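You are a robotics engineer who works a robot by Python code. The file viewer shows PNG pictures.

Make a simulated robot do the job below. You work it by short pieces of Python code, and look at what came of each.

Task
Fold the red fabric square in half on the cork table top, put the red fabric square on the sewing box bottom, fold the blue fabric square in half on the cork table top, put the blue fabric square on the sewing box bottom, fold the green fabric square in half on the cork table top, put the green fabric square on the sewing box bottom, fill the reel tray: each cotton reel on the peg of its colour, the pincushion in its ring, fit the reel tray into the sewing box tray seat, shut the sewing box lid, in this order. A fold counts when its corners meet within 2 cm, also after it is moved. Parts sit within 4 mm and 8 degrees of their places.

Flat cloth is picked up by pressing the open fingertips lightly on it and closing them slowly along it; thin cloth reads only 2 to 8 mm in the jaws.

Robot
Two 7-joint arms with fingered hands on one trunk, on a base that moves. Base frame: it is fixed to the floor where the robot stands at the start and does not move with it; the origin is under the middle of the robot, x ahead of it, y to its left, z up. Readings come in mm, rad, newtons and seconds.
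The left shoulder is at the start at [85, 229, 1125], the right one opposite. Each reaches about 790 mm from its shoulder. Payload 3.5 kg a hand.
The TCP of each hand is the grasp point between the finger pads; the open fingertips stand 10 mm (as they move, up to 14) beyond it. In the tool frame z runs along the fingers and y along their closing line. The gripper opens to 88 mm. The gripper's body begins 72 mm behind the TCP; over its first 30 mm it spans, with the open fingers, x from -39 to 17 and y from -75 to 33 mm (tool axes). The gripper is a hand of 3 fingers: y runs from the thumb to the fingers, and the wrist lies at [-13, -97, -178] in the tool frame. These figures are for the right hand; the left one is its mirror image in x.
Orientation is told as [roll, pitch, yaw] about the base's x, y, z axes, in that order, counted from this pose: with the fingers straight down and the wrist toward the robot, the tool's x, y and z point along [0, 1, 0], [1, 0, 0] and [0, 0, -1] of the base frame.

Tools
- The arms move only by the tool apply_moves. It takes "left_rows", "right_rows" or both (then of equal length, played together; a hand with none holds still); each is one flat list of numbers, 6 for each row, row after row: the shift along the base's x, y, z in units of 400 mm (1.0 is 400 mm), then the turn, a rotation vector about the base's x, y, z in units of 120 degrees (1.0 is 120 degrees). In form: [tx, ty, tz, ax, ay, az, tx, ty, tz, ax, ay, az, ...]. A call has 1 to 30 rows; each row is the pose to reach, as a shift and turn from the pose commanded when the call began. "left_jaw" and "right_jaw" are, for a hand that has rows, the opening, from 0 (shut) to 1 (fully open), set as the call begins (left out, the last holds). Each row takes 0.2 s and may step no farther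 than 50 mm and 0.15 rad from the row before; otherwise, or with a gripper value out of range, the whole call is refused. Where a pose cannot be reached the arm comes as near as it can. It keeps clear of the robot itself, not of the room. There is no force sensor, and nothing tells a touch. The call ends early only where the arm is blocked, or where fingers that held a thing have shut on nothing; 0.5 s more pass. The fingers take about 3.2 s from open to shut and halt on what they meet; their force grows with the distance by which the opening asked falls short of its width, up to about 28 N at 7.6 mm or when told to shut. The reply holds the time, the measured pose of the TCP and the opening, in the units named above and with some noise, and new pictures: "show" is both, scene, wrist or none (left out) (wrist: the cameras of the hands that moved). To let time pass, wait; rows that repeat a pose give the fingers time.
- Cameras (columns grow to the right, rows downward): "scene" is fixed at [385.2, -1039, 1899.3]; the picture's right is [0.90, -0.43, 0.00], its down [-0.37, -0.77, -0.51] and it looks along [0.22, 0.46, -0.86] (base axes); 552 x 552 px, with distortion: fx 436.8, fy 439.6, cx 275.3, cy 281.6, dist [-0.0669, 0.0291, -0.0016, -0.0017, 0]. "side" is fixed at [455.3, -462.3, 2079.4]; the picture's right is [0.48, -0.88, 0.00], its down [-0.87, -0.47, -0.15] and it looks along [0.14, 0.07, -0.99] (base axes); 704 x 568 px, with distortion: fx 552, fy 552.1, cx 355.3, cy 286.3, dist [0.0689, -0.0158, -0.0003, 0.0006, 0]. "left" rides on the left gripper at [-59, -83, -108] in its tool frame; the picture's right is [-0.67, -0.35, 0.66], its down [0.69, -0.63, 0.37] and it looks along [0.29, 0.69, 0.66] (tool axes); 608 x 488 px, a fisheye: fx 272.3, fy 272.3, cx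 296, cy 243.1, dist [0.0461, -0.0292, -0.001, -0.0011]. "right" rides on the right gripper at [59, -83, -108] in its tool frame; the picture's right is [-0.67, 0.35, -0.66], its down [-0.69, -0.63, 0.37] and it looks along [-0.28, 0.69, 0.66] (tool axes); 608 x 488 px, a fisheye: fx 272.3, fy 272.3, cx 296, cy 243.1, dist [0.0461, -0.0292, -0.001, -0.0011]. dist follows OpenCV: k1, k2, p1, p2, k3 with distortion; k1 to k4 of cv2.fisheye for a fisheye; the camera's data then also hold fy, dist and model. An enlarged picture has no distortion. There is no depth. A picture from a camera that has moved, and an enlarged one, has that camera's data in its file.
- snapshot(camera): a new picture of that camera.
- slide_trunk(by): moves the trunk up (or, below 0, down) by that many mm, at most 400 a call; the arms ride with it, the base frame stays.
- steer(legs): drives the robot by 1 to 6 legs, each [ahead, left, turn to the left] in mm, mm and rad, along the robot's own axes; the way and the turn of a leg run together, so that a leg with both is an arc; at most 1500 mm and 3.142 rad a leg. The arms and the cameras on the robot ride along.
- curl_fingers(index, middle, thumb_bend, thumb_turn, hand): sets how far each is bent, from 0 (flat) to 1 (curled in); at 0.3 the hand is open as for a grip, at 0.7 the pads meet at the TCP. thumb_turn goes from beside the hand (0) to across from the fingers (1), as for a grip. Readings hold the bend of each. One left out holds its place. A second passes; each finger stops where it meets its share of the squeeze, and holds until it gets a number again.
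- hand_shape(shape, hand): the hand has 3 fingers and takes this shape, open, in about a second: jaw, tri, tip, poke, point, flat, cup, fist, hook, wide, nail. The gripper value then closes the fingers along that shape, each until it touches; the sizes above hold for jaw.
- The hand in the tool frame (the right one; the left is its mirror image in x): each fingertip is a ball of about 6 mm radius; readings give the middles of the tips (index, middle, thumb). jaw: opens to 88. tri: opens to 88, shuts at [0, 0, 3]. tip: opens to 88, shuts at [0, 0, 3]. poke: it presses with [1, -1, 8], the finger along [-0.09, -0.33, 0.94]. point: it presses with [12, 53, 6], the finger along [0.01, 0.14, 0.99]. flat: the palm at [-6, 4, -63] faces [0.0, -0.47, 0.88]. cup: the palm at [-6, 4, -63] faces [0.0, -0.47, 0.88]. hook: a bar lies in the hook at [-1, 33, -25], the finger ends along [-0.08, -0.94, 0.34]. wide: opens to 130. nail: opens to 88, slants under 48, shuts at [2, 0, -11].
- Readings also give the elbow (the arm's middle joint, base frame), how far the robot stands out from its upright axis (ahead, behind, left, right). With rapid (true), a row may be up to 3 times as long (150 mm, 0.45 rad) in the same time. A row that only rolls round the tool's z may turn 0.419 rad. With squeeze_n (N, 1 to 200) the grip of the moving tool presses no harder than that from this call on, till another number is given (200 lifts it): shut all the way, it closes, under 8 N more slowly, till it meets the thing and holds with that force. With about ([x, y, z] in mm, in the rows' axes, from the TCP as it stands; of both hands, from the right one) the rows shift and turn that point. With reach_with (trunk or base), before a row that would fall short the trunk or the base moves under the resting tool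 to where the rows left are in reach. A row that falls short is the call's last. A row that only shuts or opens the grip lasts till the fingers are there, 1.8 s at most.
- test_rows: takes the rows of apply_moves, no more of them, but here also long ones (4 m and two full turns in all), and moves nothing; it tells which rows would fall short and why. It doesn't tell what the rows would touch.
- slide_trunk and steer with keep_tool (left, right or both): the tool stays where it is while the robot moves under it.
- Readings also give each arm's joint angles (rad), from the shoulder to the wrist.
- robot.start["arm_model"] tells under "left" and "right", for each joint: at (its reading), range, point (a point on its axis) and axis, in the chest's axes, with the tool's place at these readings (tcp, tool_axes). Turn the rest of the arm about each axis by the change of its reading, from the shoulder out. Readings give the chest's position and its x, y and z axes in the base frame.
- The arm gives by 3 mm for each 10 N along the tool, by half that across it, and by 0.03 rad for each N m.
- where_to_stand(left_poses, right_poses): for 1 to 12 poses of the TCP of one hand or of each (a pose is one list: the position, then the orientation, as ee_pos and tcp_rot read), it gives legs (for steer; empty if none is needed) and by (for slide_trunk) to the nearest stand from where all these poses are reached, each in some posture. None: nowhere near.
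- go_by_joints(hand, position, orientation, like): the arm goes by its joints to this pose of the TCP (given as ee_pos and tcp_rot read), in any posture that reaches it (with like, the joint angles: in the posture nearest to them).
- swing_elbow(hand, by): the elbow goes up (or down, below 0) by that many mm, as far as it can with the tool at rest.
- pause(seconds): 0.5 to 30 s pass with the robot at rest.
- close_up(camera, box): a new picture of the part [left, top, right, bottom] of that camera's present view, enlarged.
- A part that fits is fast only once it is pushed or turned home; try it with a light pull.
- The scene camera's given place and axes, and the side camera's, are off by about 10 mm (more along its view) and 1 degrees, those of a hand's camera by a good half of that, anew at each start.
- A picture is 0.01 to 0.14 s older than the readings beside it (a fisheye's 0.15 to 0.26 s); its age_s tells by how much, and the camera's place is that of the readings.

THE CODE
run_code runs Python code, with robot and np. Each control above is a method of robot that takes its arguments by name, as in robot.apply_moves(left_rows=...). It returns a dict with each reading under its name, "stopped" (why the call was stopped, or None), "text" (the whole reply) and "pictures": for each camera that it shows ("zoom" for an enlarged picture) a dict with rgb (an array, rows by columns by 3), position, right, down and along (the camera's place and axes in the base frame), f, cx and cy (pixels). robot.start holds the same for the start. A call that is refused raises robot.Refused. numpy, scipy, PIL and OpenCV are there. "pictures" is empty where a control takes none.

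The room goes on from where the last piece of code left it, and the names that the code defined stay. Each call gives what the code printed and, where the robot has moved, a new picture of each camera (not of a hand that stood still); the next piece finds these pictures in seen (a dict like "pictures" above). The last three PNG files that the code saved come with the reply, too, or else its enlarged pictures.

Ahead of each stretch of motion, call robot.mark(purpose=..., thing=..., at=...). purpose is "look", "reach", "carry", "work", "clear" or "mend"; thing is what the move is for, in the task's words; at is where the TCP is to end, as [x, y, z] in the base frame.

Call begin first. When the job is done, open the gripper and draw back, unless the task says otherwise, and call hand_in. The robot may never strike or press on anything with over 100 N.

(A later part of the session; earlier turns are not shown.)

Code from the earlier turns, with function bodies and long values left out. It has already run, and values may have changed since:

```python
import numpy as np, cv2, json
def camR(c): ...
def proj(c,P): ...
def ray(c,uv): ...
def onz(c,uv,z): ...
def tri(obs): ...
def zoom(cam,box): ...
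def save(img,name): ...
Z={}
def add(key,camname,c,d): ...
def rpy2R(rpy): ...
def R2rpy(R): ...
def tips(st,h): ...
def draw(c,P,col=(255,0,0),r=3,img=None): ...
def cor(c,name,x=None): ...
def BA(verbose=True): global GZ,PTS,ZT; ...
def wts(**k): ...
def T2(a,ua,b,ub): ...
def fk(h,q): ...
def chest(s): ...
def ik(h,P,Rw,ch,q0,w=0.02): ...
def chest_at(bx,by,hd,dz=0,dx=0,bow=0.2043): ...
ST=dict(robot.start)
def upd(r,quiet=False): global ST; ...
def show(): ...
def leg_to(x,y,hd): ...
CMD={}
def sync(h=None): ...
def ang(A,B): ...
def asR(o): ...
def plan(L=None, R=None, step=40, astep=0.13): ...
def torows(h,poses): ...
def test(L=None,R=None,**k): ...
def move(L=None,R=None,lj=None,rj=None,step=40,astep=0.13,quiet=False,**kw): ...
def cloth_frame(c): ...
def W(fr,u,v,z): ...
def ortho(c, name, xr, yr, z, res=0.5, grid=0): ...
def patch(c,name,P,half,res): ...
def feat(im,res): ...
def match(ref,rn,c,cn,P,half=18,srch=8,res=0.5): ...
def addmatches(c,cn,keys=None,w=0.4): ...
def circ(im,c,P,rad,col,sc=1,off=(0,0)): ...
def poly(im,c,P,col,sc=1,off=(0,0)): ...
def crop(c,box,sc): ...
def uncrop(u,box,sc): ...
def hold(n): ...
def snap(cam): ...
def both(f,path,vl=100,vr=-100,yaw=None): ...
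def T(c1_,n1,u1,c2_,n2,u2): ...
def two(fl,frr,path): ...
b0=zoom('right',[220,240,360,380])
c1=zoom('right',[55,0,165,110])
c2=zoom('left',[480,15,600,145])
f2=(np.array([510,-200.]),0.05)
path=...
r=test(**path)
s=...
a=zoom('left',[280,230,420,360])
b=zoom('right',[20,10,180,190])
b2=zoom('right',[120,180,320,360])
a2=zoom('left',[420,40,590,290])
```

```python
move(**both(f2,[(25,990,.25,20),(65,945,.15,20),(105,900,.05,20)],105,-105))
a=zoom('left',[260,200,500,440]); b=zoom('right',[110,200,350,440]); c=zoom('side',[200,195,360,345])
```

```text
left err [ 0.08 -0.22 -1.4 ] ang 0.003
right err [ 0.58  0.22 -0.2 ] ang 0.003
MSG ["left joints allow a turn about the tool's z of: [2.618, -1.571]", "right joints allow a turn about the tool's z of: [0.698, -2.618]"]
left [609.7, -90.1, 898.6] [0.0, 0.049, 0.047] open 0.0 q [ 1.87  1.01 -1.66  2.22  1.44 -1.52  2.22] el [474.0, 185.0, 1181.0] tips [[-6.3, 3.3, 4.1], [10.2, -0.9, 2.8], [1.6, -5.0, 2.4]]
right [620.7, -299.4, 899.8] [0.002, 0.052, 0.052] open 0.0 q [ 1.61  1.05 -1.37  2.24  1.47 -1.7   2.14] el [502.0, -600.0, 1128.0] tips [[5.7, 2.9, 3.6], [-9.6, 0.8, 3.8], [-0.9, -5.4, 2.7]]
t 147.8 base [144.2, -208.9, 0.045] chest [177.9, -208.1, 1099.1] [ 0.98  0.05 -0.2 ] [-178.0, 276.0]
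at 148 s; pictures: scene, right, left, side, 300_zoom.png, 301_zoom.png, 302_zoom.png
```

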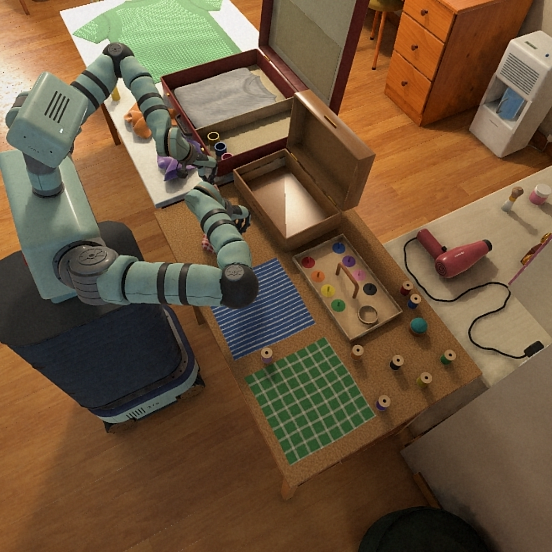

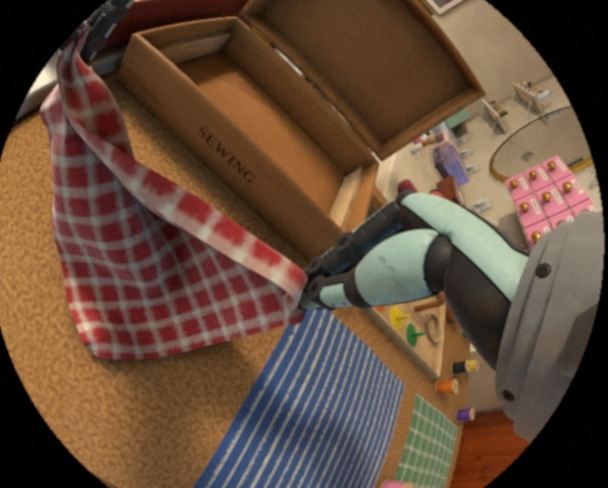

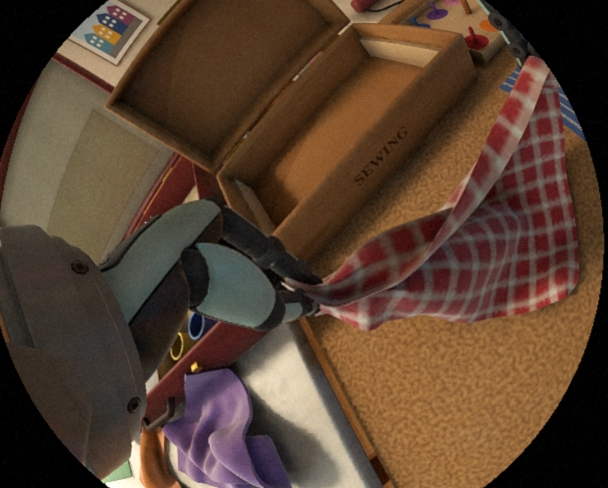

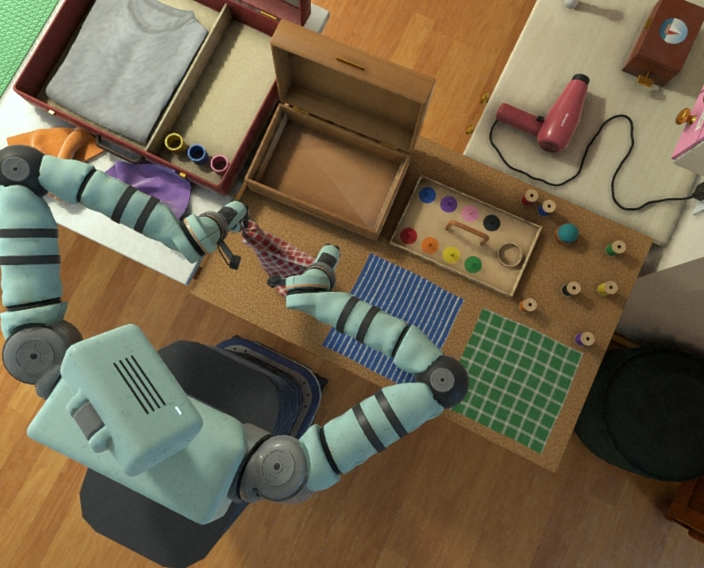

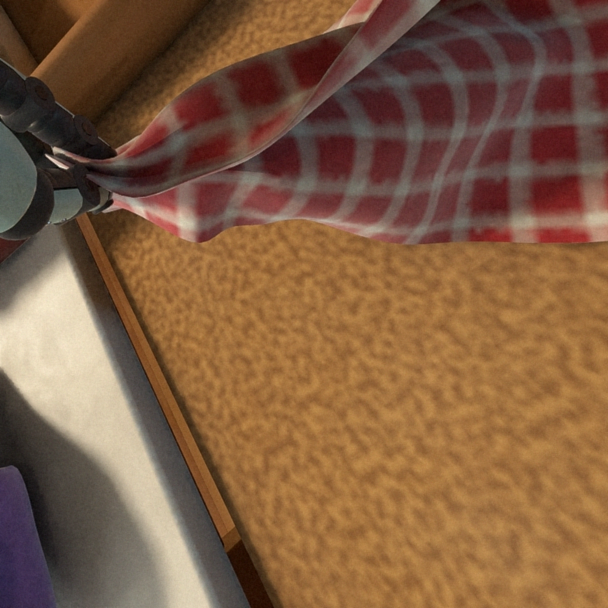

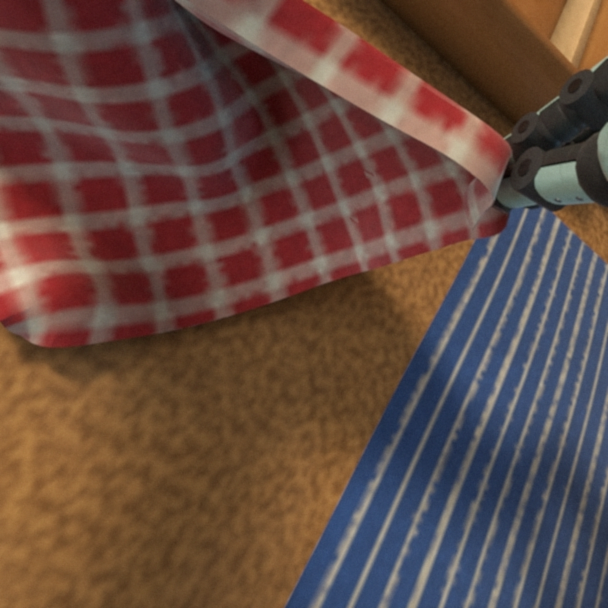

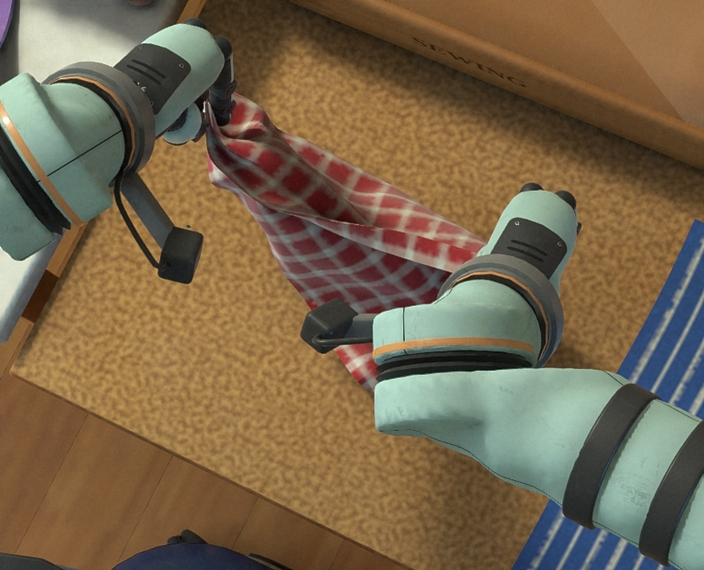

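```python
f3=(np.array([505,-258.]),0.05)
path=both(f3,[(30,985,.2,22),(5,1020,.3,18),(25,985,.25,18),(65,945,.15,20),(105,900,.05,20)],105,-105)
r=test(**path)
if 'every row' in r['text']:
    move(**path)
    a=zoom('left',[440,200,600,360]); b=zoom('right',[40,260,200,420]); c=zoom('side',[210,195,370,345])
```

```text
19 rows: every row is in reach
left fingertips at the last pose, as now bent (base frame): [[609.0, -155.0, 896.0], [604.0, -138.0, 897.0], [600.0, -147.0, 898.0]]
right fingertips at the last pose, as now bent (base frame): [[618.0, -353.0, 896.0], [617.0, -368.0, 896.0], [609.0, -358.0, 896.0]]
left err [ 0.08 -0.52 -0.6 ] ang 0.002
right err [ 0.48 -0.58 -0.6 ] ang 0.002
MSG ["left joints allow a turn about the tool's z of: [2.793, -1.222]", "right joints allow a turn about the tool's z of: [0.698, -2.443]"]
left [604.7, -148.4, 899.4] [0.002, 0.049, 0.049] open 0.0 q [ 1.95  0.81 -1.68  2.14  1.51 -1.56  2.35] el [500.0, 127.0, 1192.0] tips [[-6.3, 3.3, 4.1], [10.2, -0.9, 2.8], [1.6, -5.0, 2.4]]
right [615.6, -358.2, 899.4] [-0.002, 0.049, 0.051] open 0.0 q [ 1.52  1.26 -1.33  2.33  1.42 -1.6   2.  ] el [462.0, -651.0, 1132.0] tips [[5.7, 2.9, 3.6], [-9.6, 0.8, 3.8], [-0.9, -5.4, 2.7]]
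t 152.6 base [144.2, -208.9, 0.045] chest [177.4, -208.6, 1099.2] [ 0.98  0.05 -0.2 ] [-178.0, 276.0]
at 153 s; pictures: scene, right, left, side, 306_zoom.png, 307_zoom.png, 308_zoom.png
```

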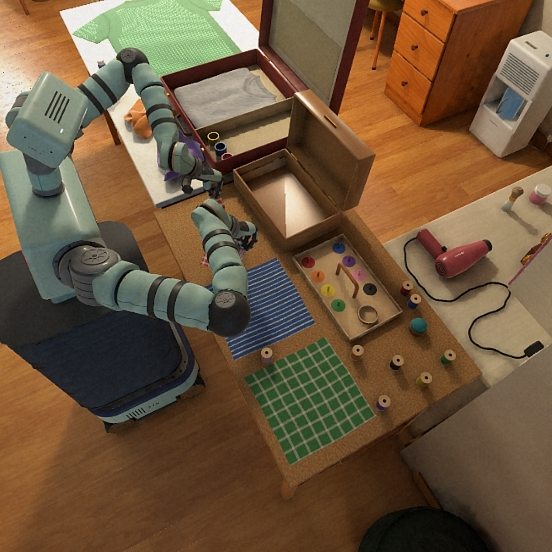

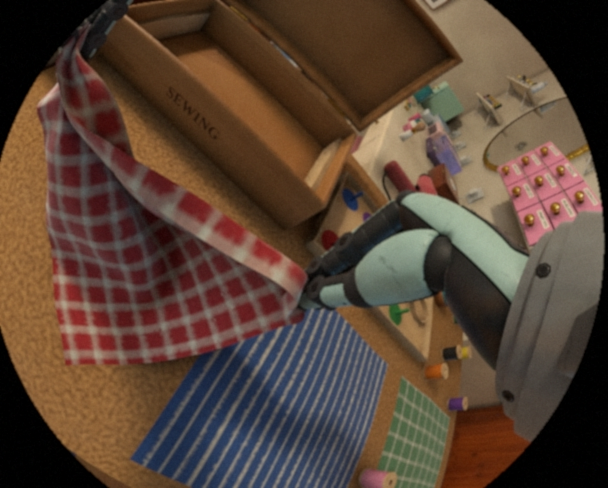

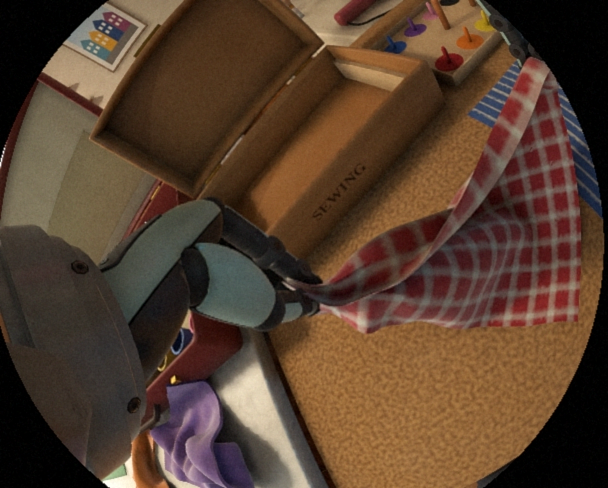

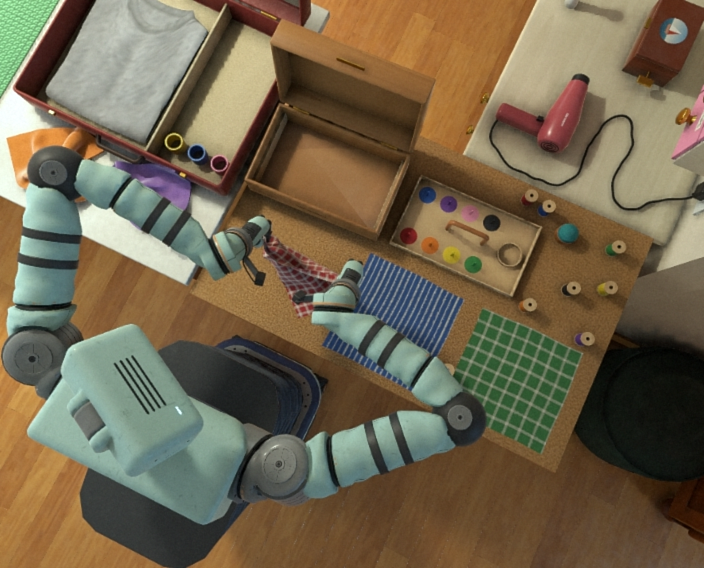

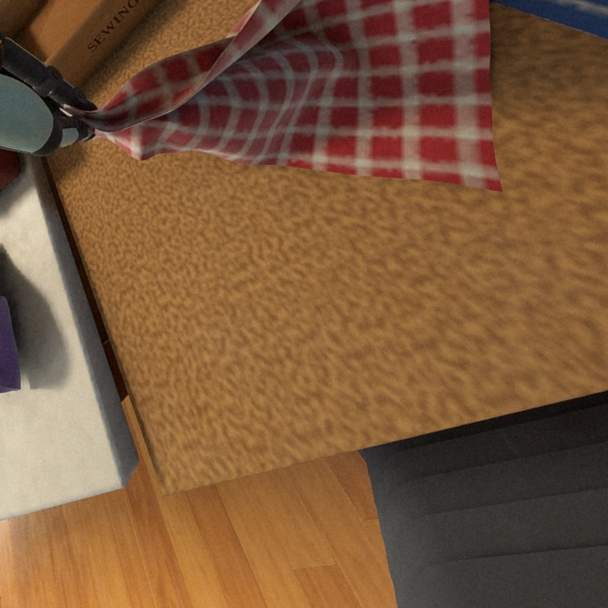

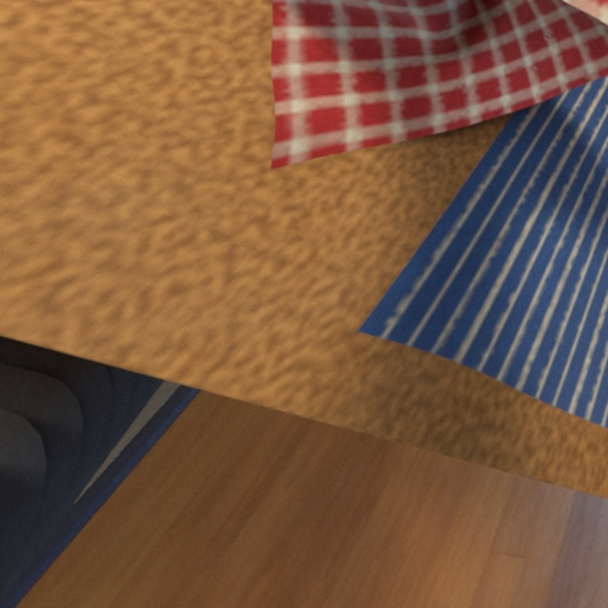

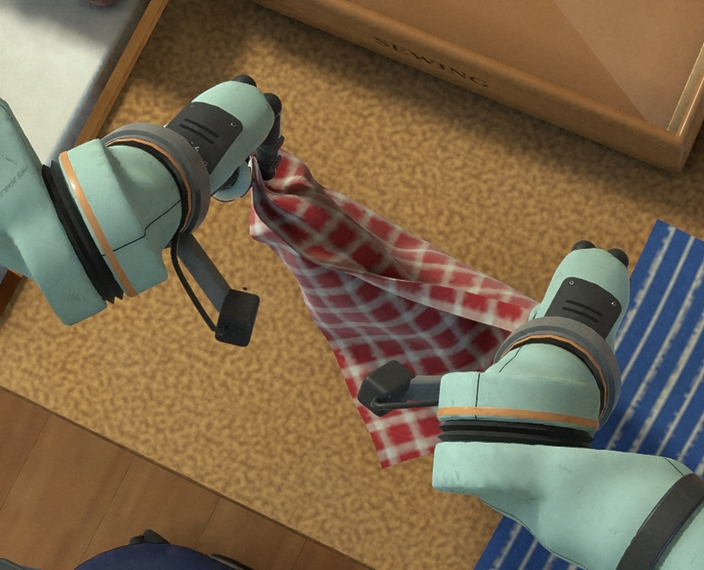

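```python
B=T(a,'left',(502,191),b,'right',(271,169))[0]; print(B)
dB=B[:2]-[490,-292]; print(dB)
Lp=[(602,-115,866,.05),(578,-98,826,.1),(545,-80,799,.15)]; Rp=[(614,-323,885,.05),(570,-307,835,.1),(515,-287,799,.2)]
path=dict(L=[([x+dB[0],y+dB[1],z],[0,p,0.0],12) for x,y,z,p in Lp],R=[([x+dB[0],y+dB[1],z],[0,p,0.0],12) for x,y,z,p in Rp])
r=test(**path)
if 'every row' in r['text'] and np.abs(dB).max()<25:
    robot.mark(purpose='work',thing='red fabric square',at=[float(v) for v in path['L'][-1][0]])
    move(**path)
    a=zoom('left',[260,180,440,380]); b=zoom('right',[180,180,360,380]); c=zoom('side',[200,205,360,355])
```

```text
[ 493.64 -282.59  780.58]
[3.64 9.41]
17 rows: every row is in reach
left fingertips at the last pose, as now bent (base frame): [[552.0, -77.0, 794.0], [548.0, -60.0, 796.0], [543.0, -69.0, 797.0]]
right fingertips at the last pose, as now bent (base frame): [[521.0, -273.0, 794.0], [519.0, -288.0, 795.0], [512.0, -278.0, 796.0]]
left err [0.06 0.99 0.7 ] ang 0.002
right err [ 0.66  0.29 -0.3 ] ang 0.002
MSG ["left joints allow a turn about the tool's z of: [0.873, -0.524]", "right joints allow a turn about the tool's z of: [0.349, -5.76]"]
left [548.7, -69.6, 799.7] [0.002, 0.15, 0.0] open 0.0 q [ 1.66  0.99 -1.79  2.31  1.17 -1.46  2.3 ] el [475.0, 199.0, 1123.0] tips [[-6.3, 3.3, 4.1], [10.5, 0.0, 1.7], [2.0, -4.7, 1.1]]
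right [519.3, -277.3, 798.7] [0.0, 0.202, 0.0] open 0.0 q [ 1.44  0.85 -1.53  2.35  1.37 -1.86  2.53] el [518.0, -564.0, 1058.0] tips [[5.7, 2.9, 3.6], [-9.6, 0.8, 3.8], [-0.9, -5.4, 2.7]]
t 157.0 base [144.2, -208.9, 0.045] chest [177.1, -207.7, 1099.2] [ 0.98  0.05 -0.2 ] [-178.0, 276.0]
at 157 s; pictures: scene, right, left, side, 312_zoom.png, 313_zoom.png, 314_zoom.png
```

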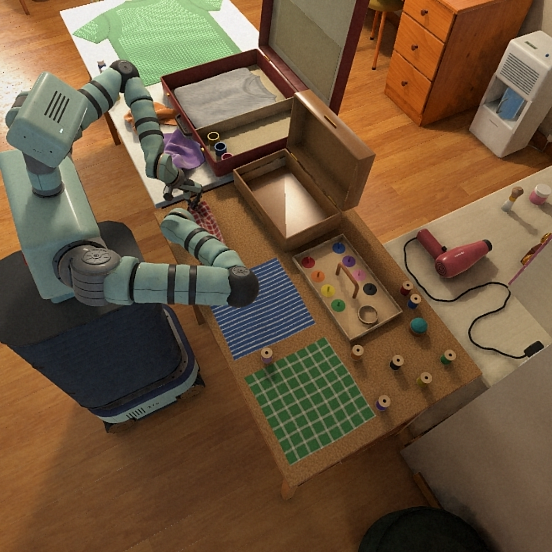

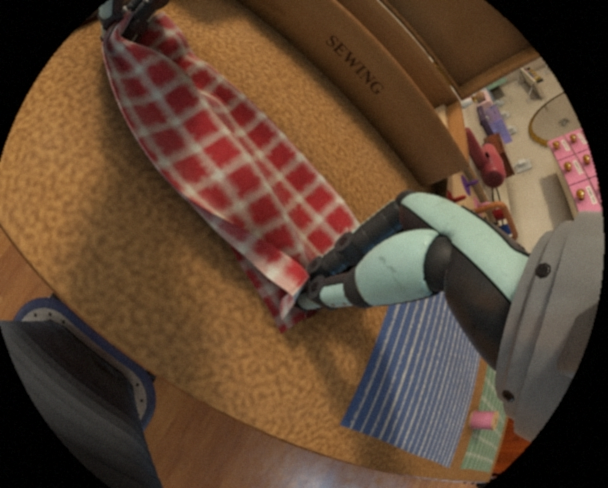

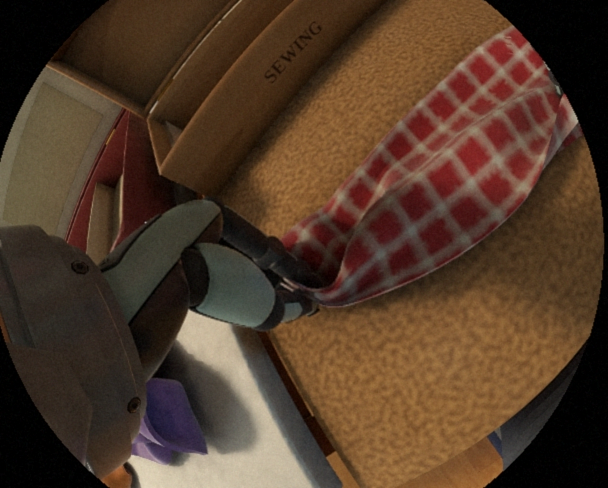

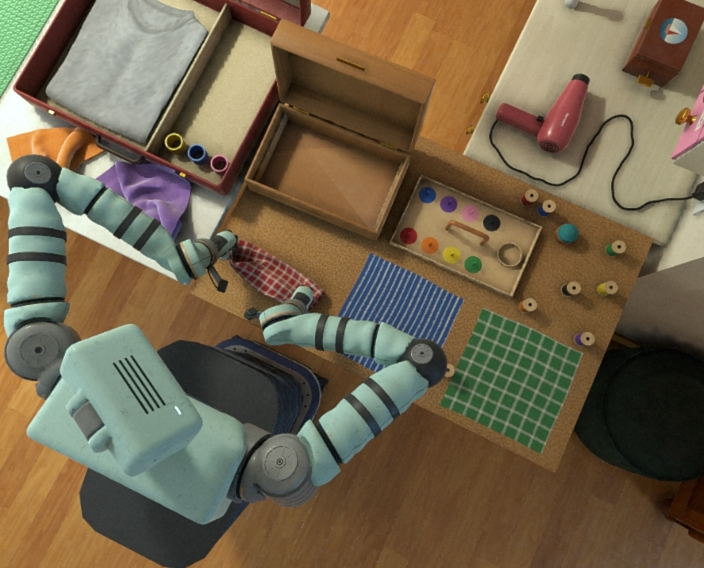

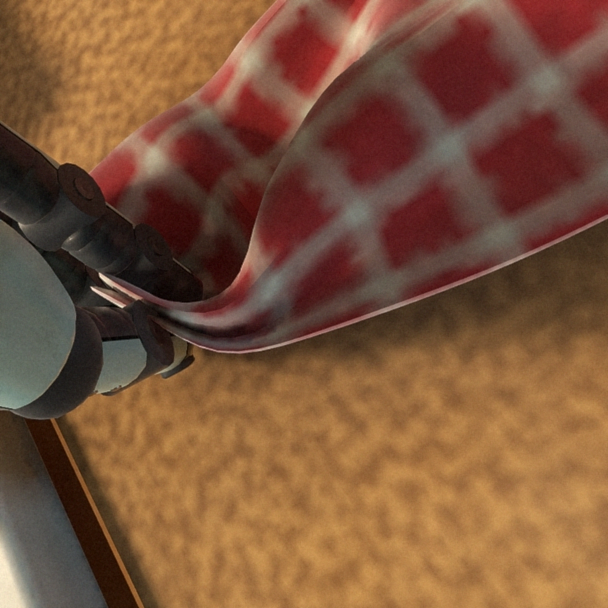

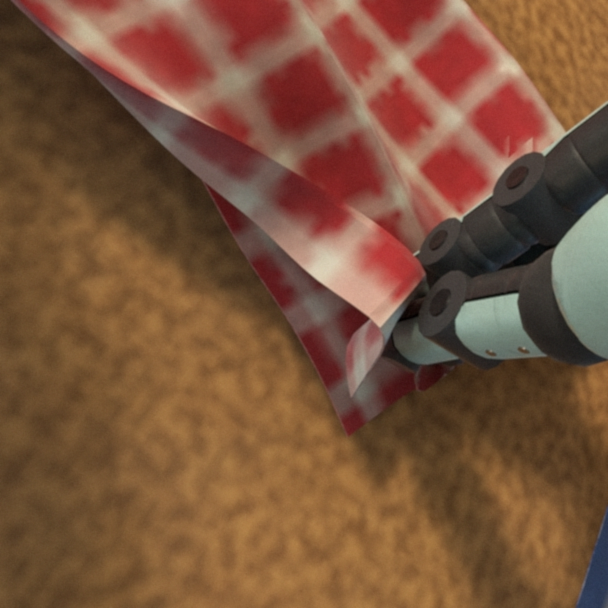

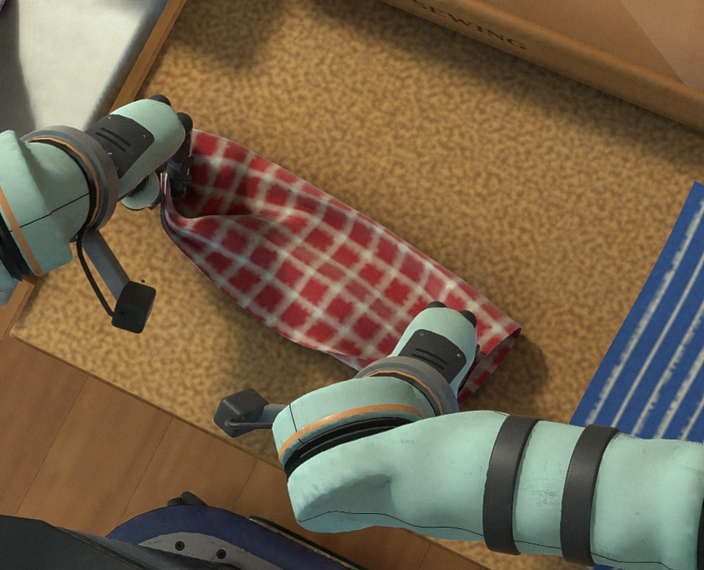

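```python
robot.mark(purpose='clear',thing='red fabric square',at=[585,-85,850])
pl=CMD['left'][0][:2]; pr=CMD['right'][0][:2]
move(L=[([*(pl+[-5,0]),797],None,1.5),([*(pl+[-5,0]),825],[0,.08,0],7),([585,-85,855],[0,0,0],15)],R=[([*(pr+[-2,0]),797],None,1),([*(pr+[-2,0]),825],[0,.1,0],7),([575,-280,855],[0,0,0],15)],lj=0.25,rj=0.25)
a=zoom('left',[290,250,450,430]); b=zoom('right',[150,250,330,430]); c=zoom('side',[200,205,360,355])
```

```text
left err [-0.1  0.8  0.2] ang 0.003
right err [ 0.7 -0.1  0.2] ang 0.004
MSG ["left joints allow a turn about the tool's z of: [0.873, -0.524]", "right joints allow a turn about the tool's z of: [0.349, -5.76]"]
left [584.9, -84.2, 855.2] [0.0, 0.003, 0.0] open 21.5 q [ 1.76  1.   -1.72  2.32  1.21 -1.55  2.33] el [477.0, 191.0, 1151.0] tips [[-5.9, 16.5, 3.8], [8.6, 17.2, 2.6], [-0.3, -17.5, 2.3]]
right [575.7, -280.1, 855.2] [-0.004, 0.0, 0.0] open 23.9 q [ 1.55  0.91 -1.48  2.35  1.36 -1.92  2.51] el [519.0, -570.0, 1095.0] tips [[5.6, 16.3, 4.0], [-10.4, 16.8, 2.9], [0.0, -18.6, 1.4]]
t 160.2 base [144.2, -208.9, 0.045] chest [177.4, -207.8, 1099.2] [ 0.98  0.05 -0.2 ] [-178.0, 276.0]
at 160 s; pictures: scene, right, left, side, 317_zoom.png, 318_zoom.png, 319_zoom.png
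```

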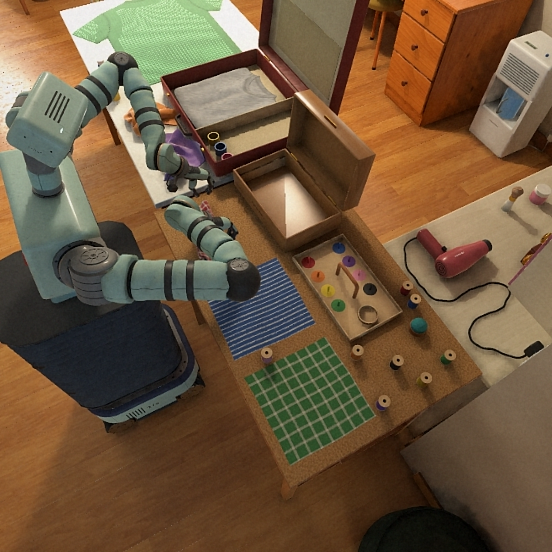

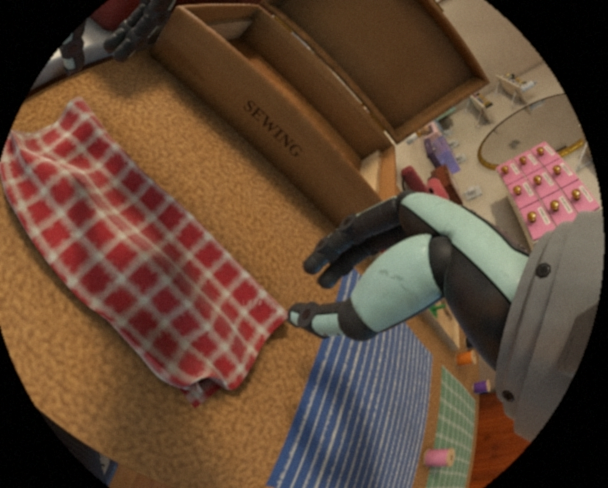

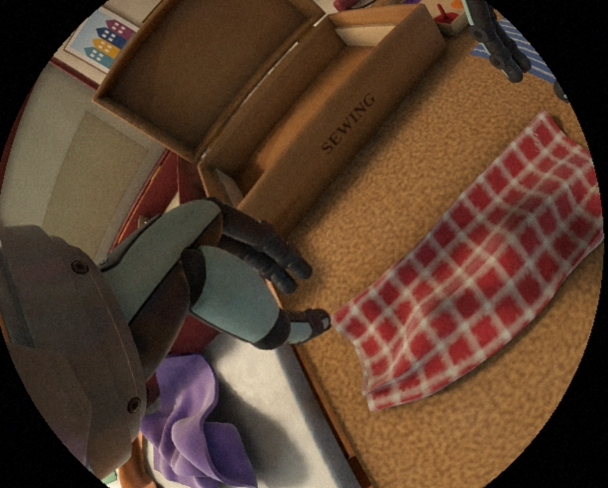

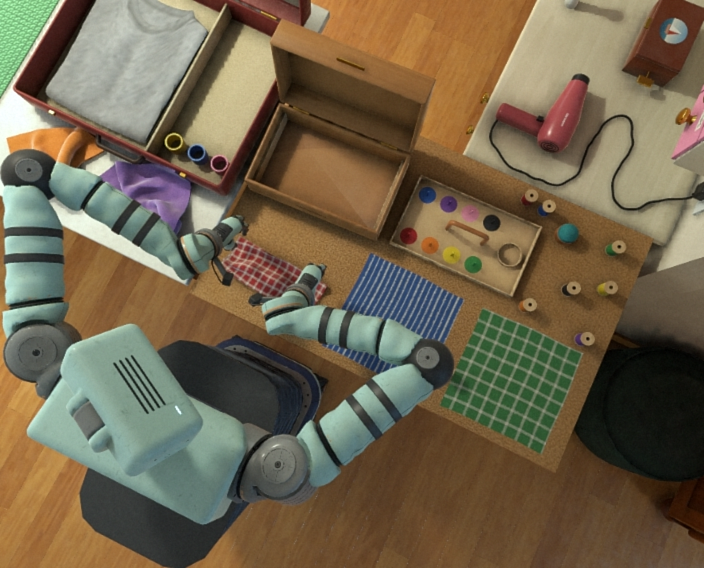

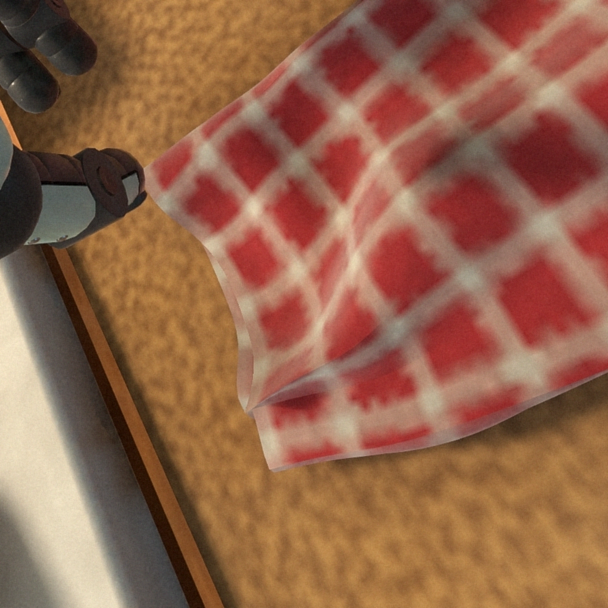

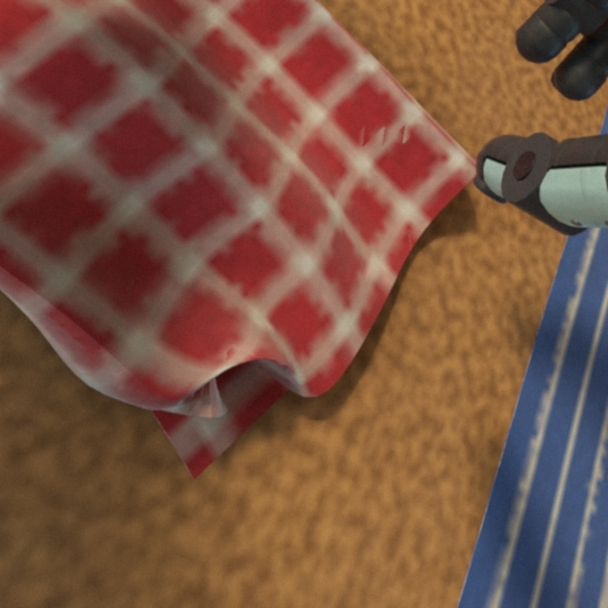

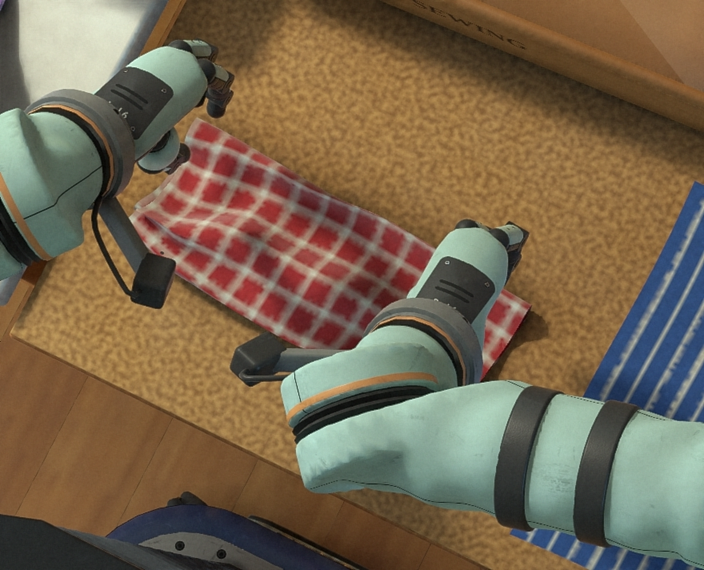

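```python
xr=(470,640);yr=(-330,-35)
ims=[ortho(k,n,xr,yr,ZT+8,0.4,25) for k,n in [(seen['left'],'left'),(seen['right'],'right')]]
save(np.vstack(ims),'a0.png')
c1=zoom('right',[0,80,110,200]); c2=zoom('left',[500,90,608,200])
save(np.hstack([c1['rgb'],c2['rgb']]),'a1.png')
a1=zoom('left',[345,360,405,420]); b1=zoom('right',[170,355,240,425])
save(np.hstack([a1['rgb'],b1['rgb']]),'a2.png')
```

```text
at 160 s; pictures: a0.png, a1.png, a2.png
```

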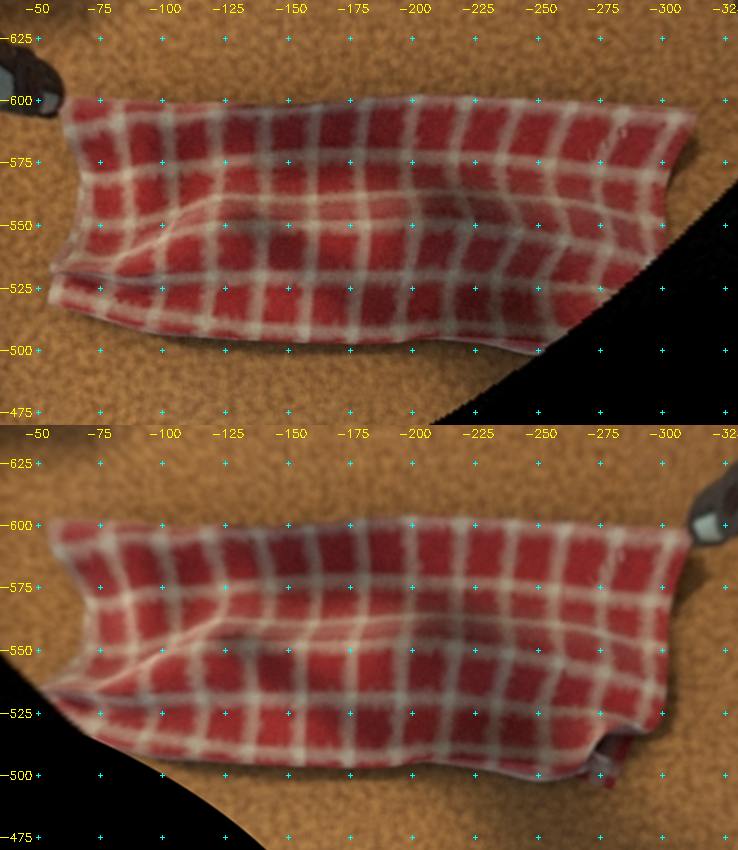

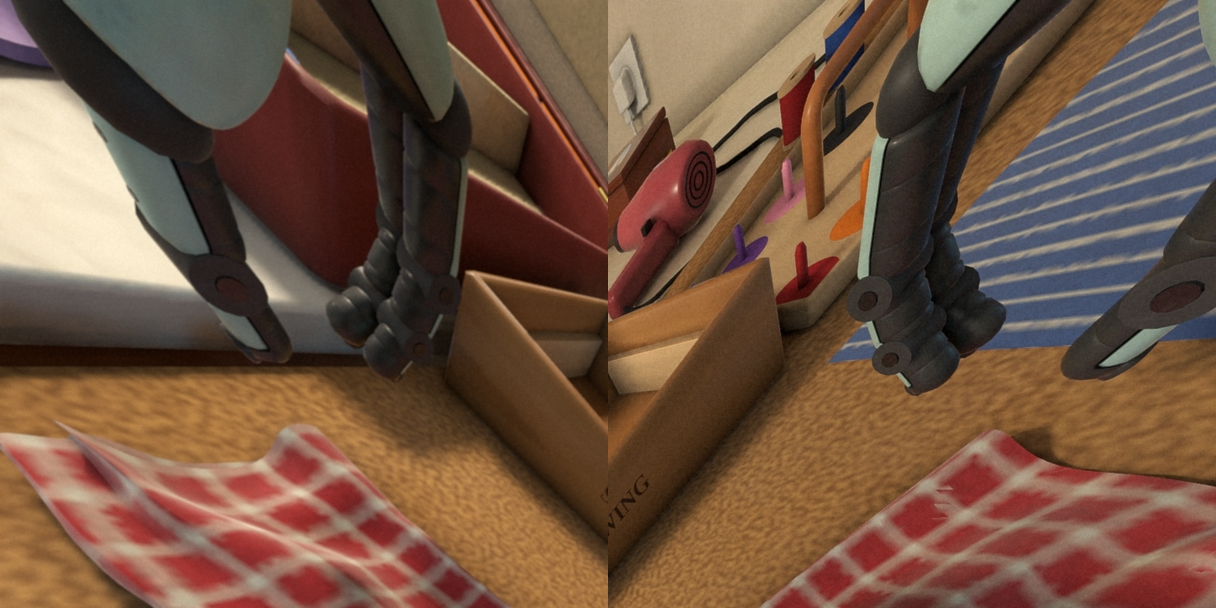

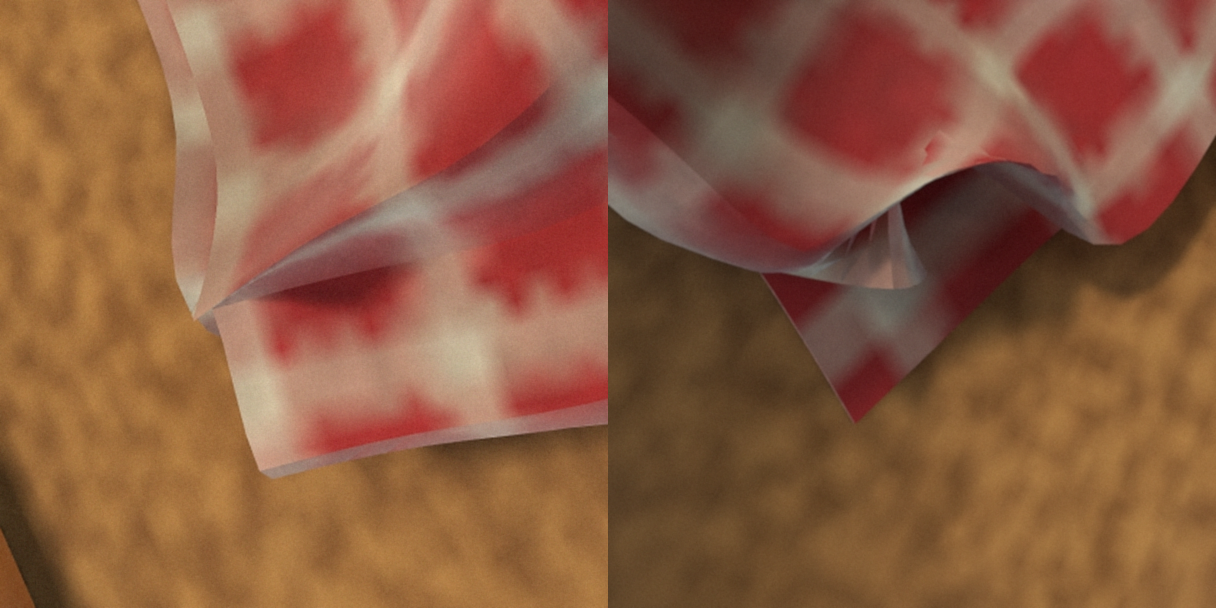

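```python
print(T(a,'left',(152,168),c1,'right',(293,425)), T(b,'right',(476,163),c2,'left',(387,429)))
print('Rb',onz(cor(b1,'right'),(247,423),ZT+1),'Rt',onz(cor(b1,'right'),(315,280),ZT+3), 'Lt',onz(cor(a1,'left'),(274,478),ZT+1))
q={k:PTS['x'+k][:2] for k in['NL','FL','FR','NR']}; print(q)
fb=cloth_frame('x'); print(fb, np.linalg.norm(q['NL']-q['NR']),np.linalg.norm(q['FL']-q['FR']),np.linalg.norm(q['NL']-q['FL']),np.linalg.norm(q['NR']-q['FR']))
def boxlines(c,name,f,z,hu,hv,col,im):
    P=[W(f,u,v,z) for u,v in [(-hu,hv),(hu,hv),(hu,-hv),(-hu,-hv),(-hu,hv)]]
    poly(im,cor(c,name),np.concatenate([np.linspace(P[i],P[i+1],20) for i in range(4)]),col)
for i,(k,n) in enumerate([('side_box','side'),('scene_box','scene')]):
    im=np.ascontiguousarray(Z[k]['rgb'].copy())
    boxlines(Z[k],n,fb,848,102,166,(255,0,0),im); boxlines(Z[k],n,fb,848,95,159,(0,255,0),im); boxlines(Z[k],n,fb,ZT+7,95,159,(0,255,255),im); boxlines(Z[k],n,fb,ZT+42,95,149,(255,255,0),im)
    save(im,f'a{i}.png')
```

```text
(array([584.1 , -73.66, 808.53]), array([2.85, 2.85])) (array([ 587.78, -302.23,  800.23]), array([0.89, 0.89]))
Rb [ 494.32 -283.01  780.17] Rt [ 506.73 -280.8   782.17] Lt [518.36 -51.46 780.17]
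{'NL': array([712.96, -24.13]), 'FL': array([916.95,  -3.39]), 'FR': array([ 948.31, -335.65]), 'NR': array([ 748.71, -354.43])}
(array([ 831.73, -179.4 ]), np.float64(0.09927933375203679)) 332.2286365232748 333.73633779645866 205.0489728849783 200.47942069677268
at 160 s; pictures: a0.png, a1.png
```

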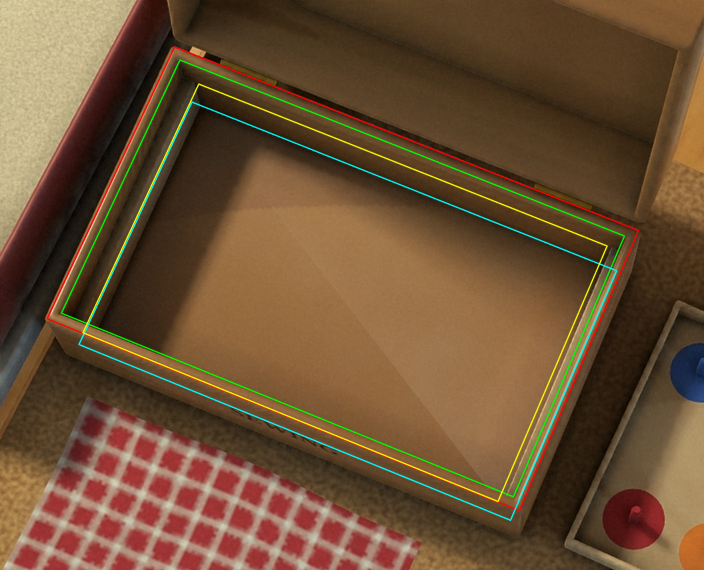

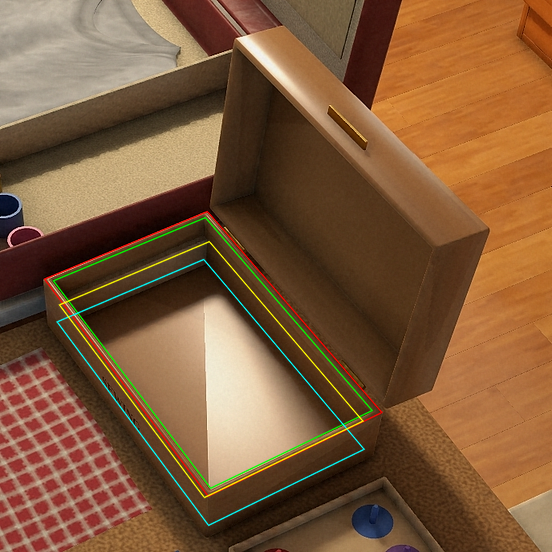

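```python
ZB=ZT+7
def boxpath(zf,du=0,half=101,dv=0,hang=112):
    top=zf+hang+8
    return both(fb,[(-160,985,0,35),(-78+du,985,-.15,25),(-72+du,top+8,-.15,22),(-45+du,top-18,-.18,16),(-5+du,zf+62,-.22,16),(32+du,zf+28,-.25,14),(48+du,zf+15,-.25,9)],half+dv,-half+dv)
r=test(**boxpath(ZB))
for h,v in [('left',101),('right',-101)]:
    print(ik(h,W(fb,48,v,ZB+15),rpy2R([0,-.25,fb[1]]),chest(ST),np.array(ST[h+'_joint angles'])))
```

```text
27 rows: every row is in reach
left fingertips at the last pose, as now bent (base frame): [[887.0, -77.0, 801.0], [886.0, -63.0, 802.0], [854.0, -76.0, 795.0]]
right fingertips at the last pose, as now bent (base frame): [[906.0, -269.0, 802.0], [908.0, -283.0, 802.0], [873.0, -277.0, 795.0]]
(array([ 1.26,  0.44, -0.95,  1.03,  0.64, -1.11,  1.36]), np.float64(1.7158641756205504e-05), array([495.32,  86.67, 978.33]))
(array([ 1.29,  0.46, -0.97,  0.96,  0.7 , -0.96,  1.18]), np.float64(1.691257616580192e-05), array([ 524.2 , -470.48,  986.52]))
at 160 s; pictures: scene, side
```

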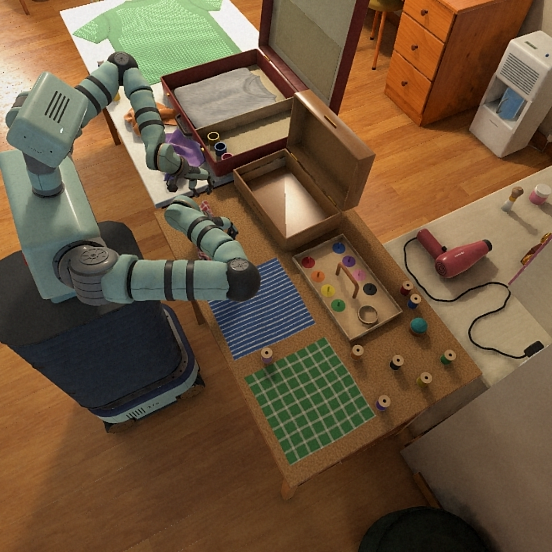

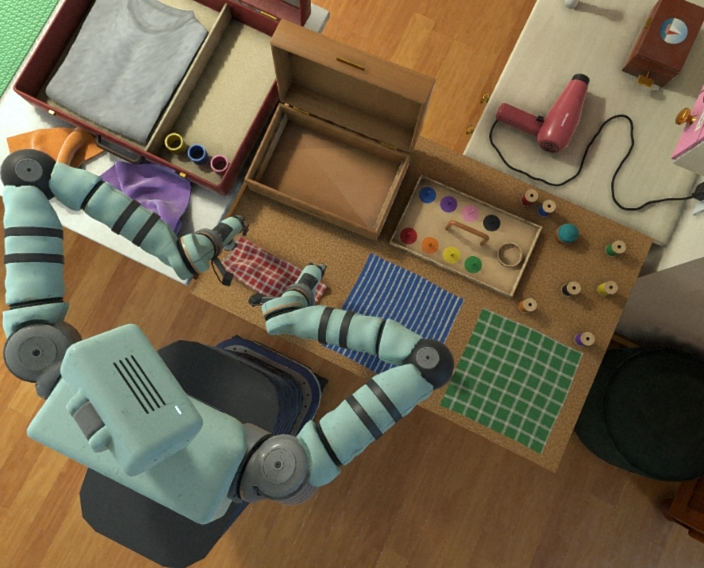

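```python
f4=(np.array([590.,-185.]),-0.008)
robot.mark(purpose='reach',thing='red fabric square',at=list(W(f4,0,101,795)))
move(**both(f4,[(1,825,0,10),(1,806,0,7),(1,795.5,0,4)],101,-101),lj=0.38,rj=0.38)
a=zoom('left',[262,235,382,355]); b=zoom('right',[240,230,360,350]); c1=zoom('right',[25,10,135,120]); c2=zoom('left',[470,5,580,115])
save(np.hstack([a['rgb'],c1['rgb']]),'a0.png'); save(np.hstack([b['rgb'],c2['rgb']]),'a1.png')
```

```text
left err [-0.11  1.11 -0.2 ] ang 0.005
right err [ 0.71  0.2  -0.4 ] ang 0.005
MSG ["left joints allow a turn about the tool's z of: [4.189, -0.524]", "right joints allow a turn about the tool's z of: [0.349, -1.222]"]
left [591.7, -82.9, 795.3] [0.0, 0.005, -0.007] open 31.7 q [ 1.63  0.93 -1.78  2.22  1.02 -1.49  2.34] el [484.0, 185.0, 1108.0] tips [[-5.2, 21.6, 3.2], [8.7, 23.6, 3.9], [0.2, -23.8, 2.4]]
right [590.9, -285.8, 795.1] [-0.003, 0.004, -0.007] open 34.6 q [ 1.41  0.87 -1.52  2.23  1.14 -1.81  2.42] el [513.0, -574.0, 1051.0] tips [[4.8, 21.3, 3.2], [-10.9, 23.0, 2.9], [0.2, -23.9, 1.7]]
t 162.7 base [144.2, -208.9, 0.045] chest [177.9, -207.9, 1098.0] [ 0.98  0.05 -0.2 ] [-178.0, 276.0]
at 163 s; pictures: scene, right, left, side, a0.png, a1.png
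```

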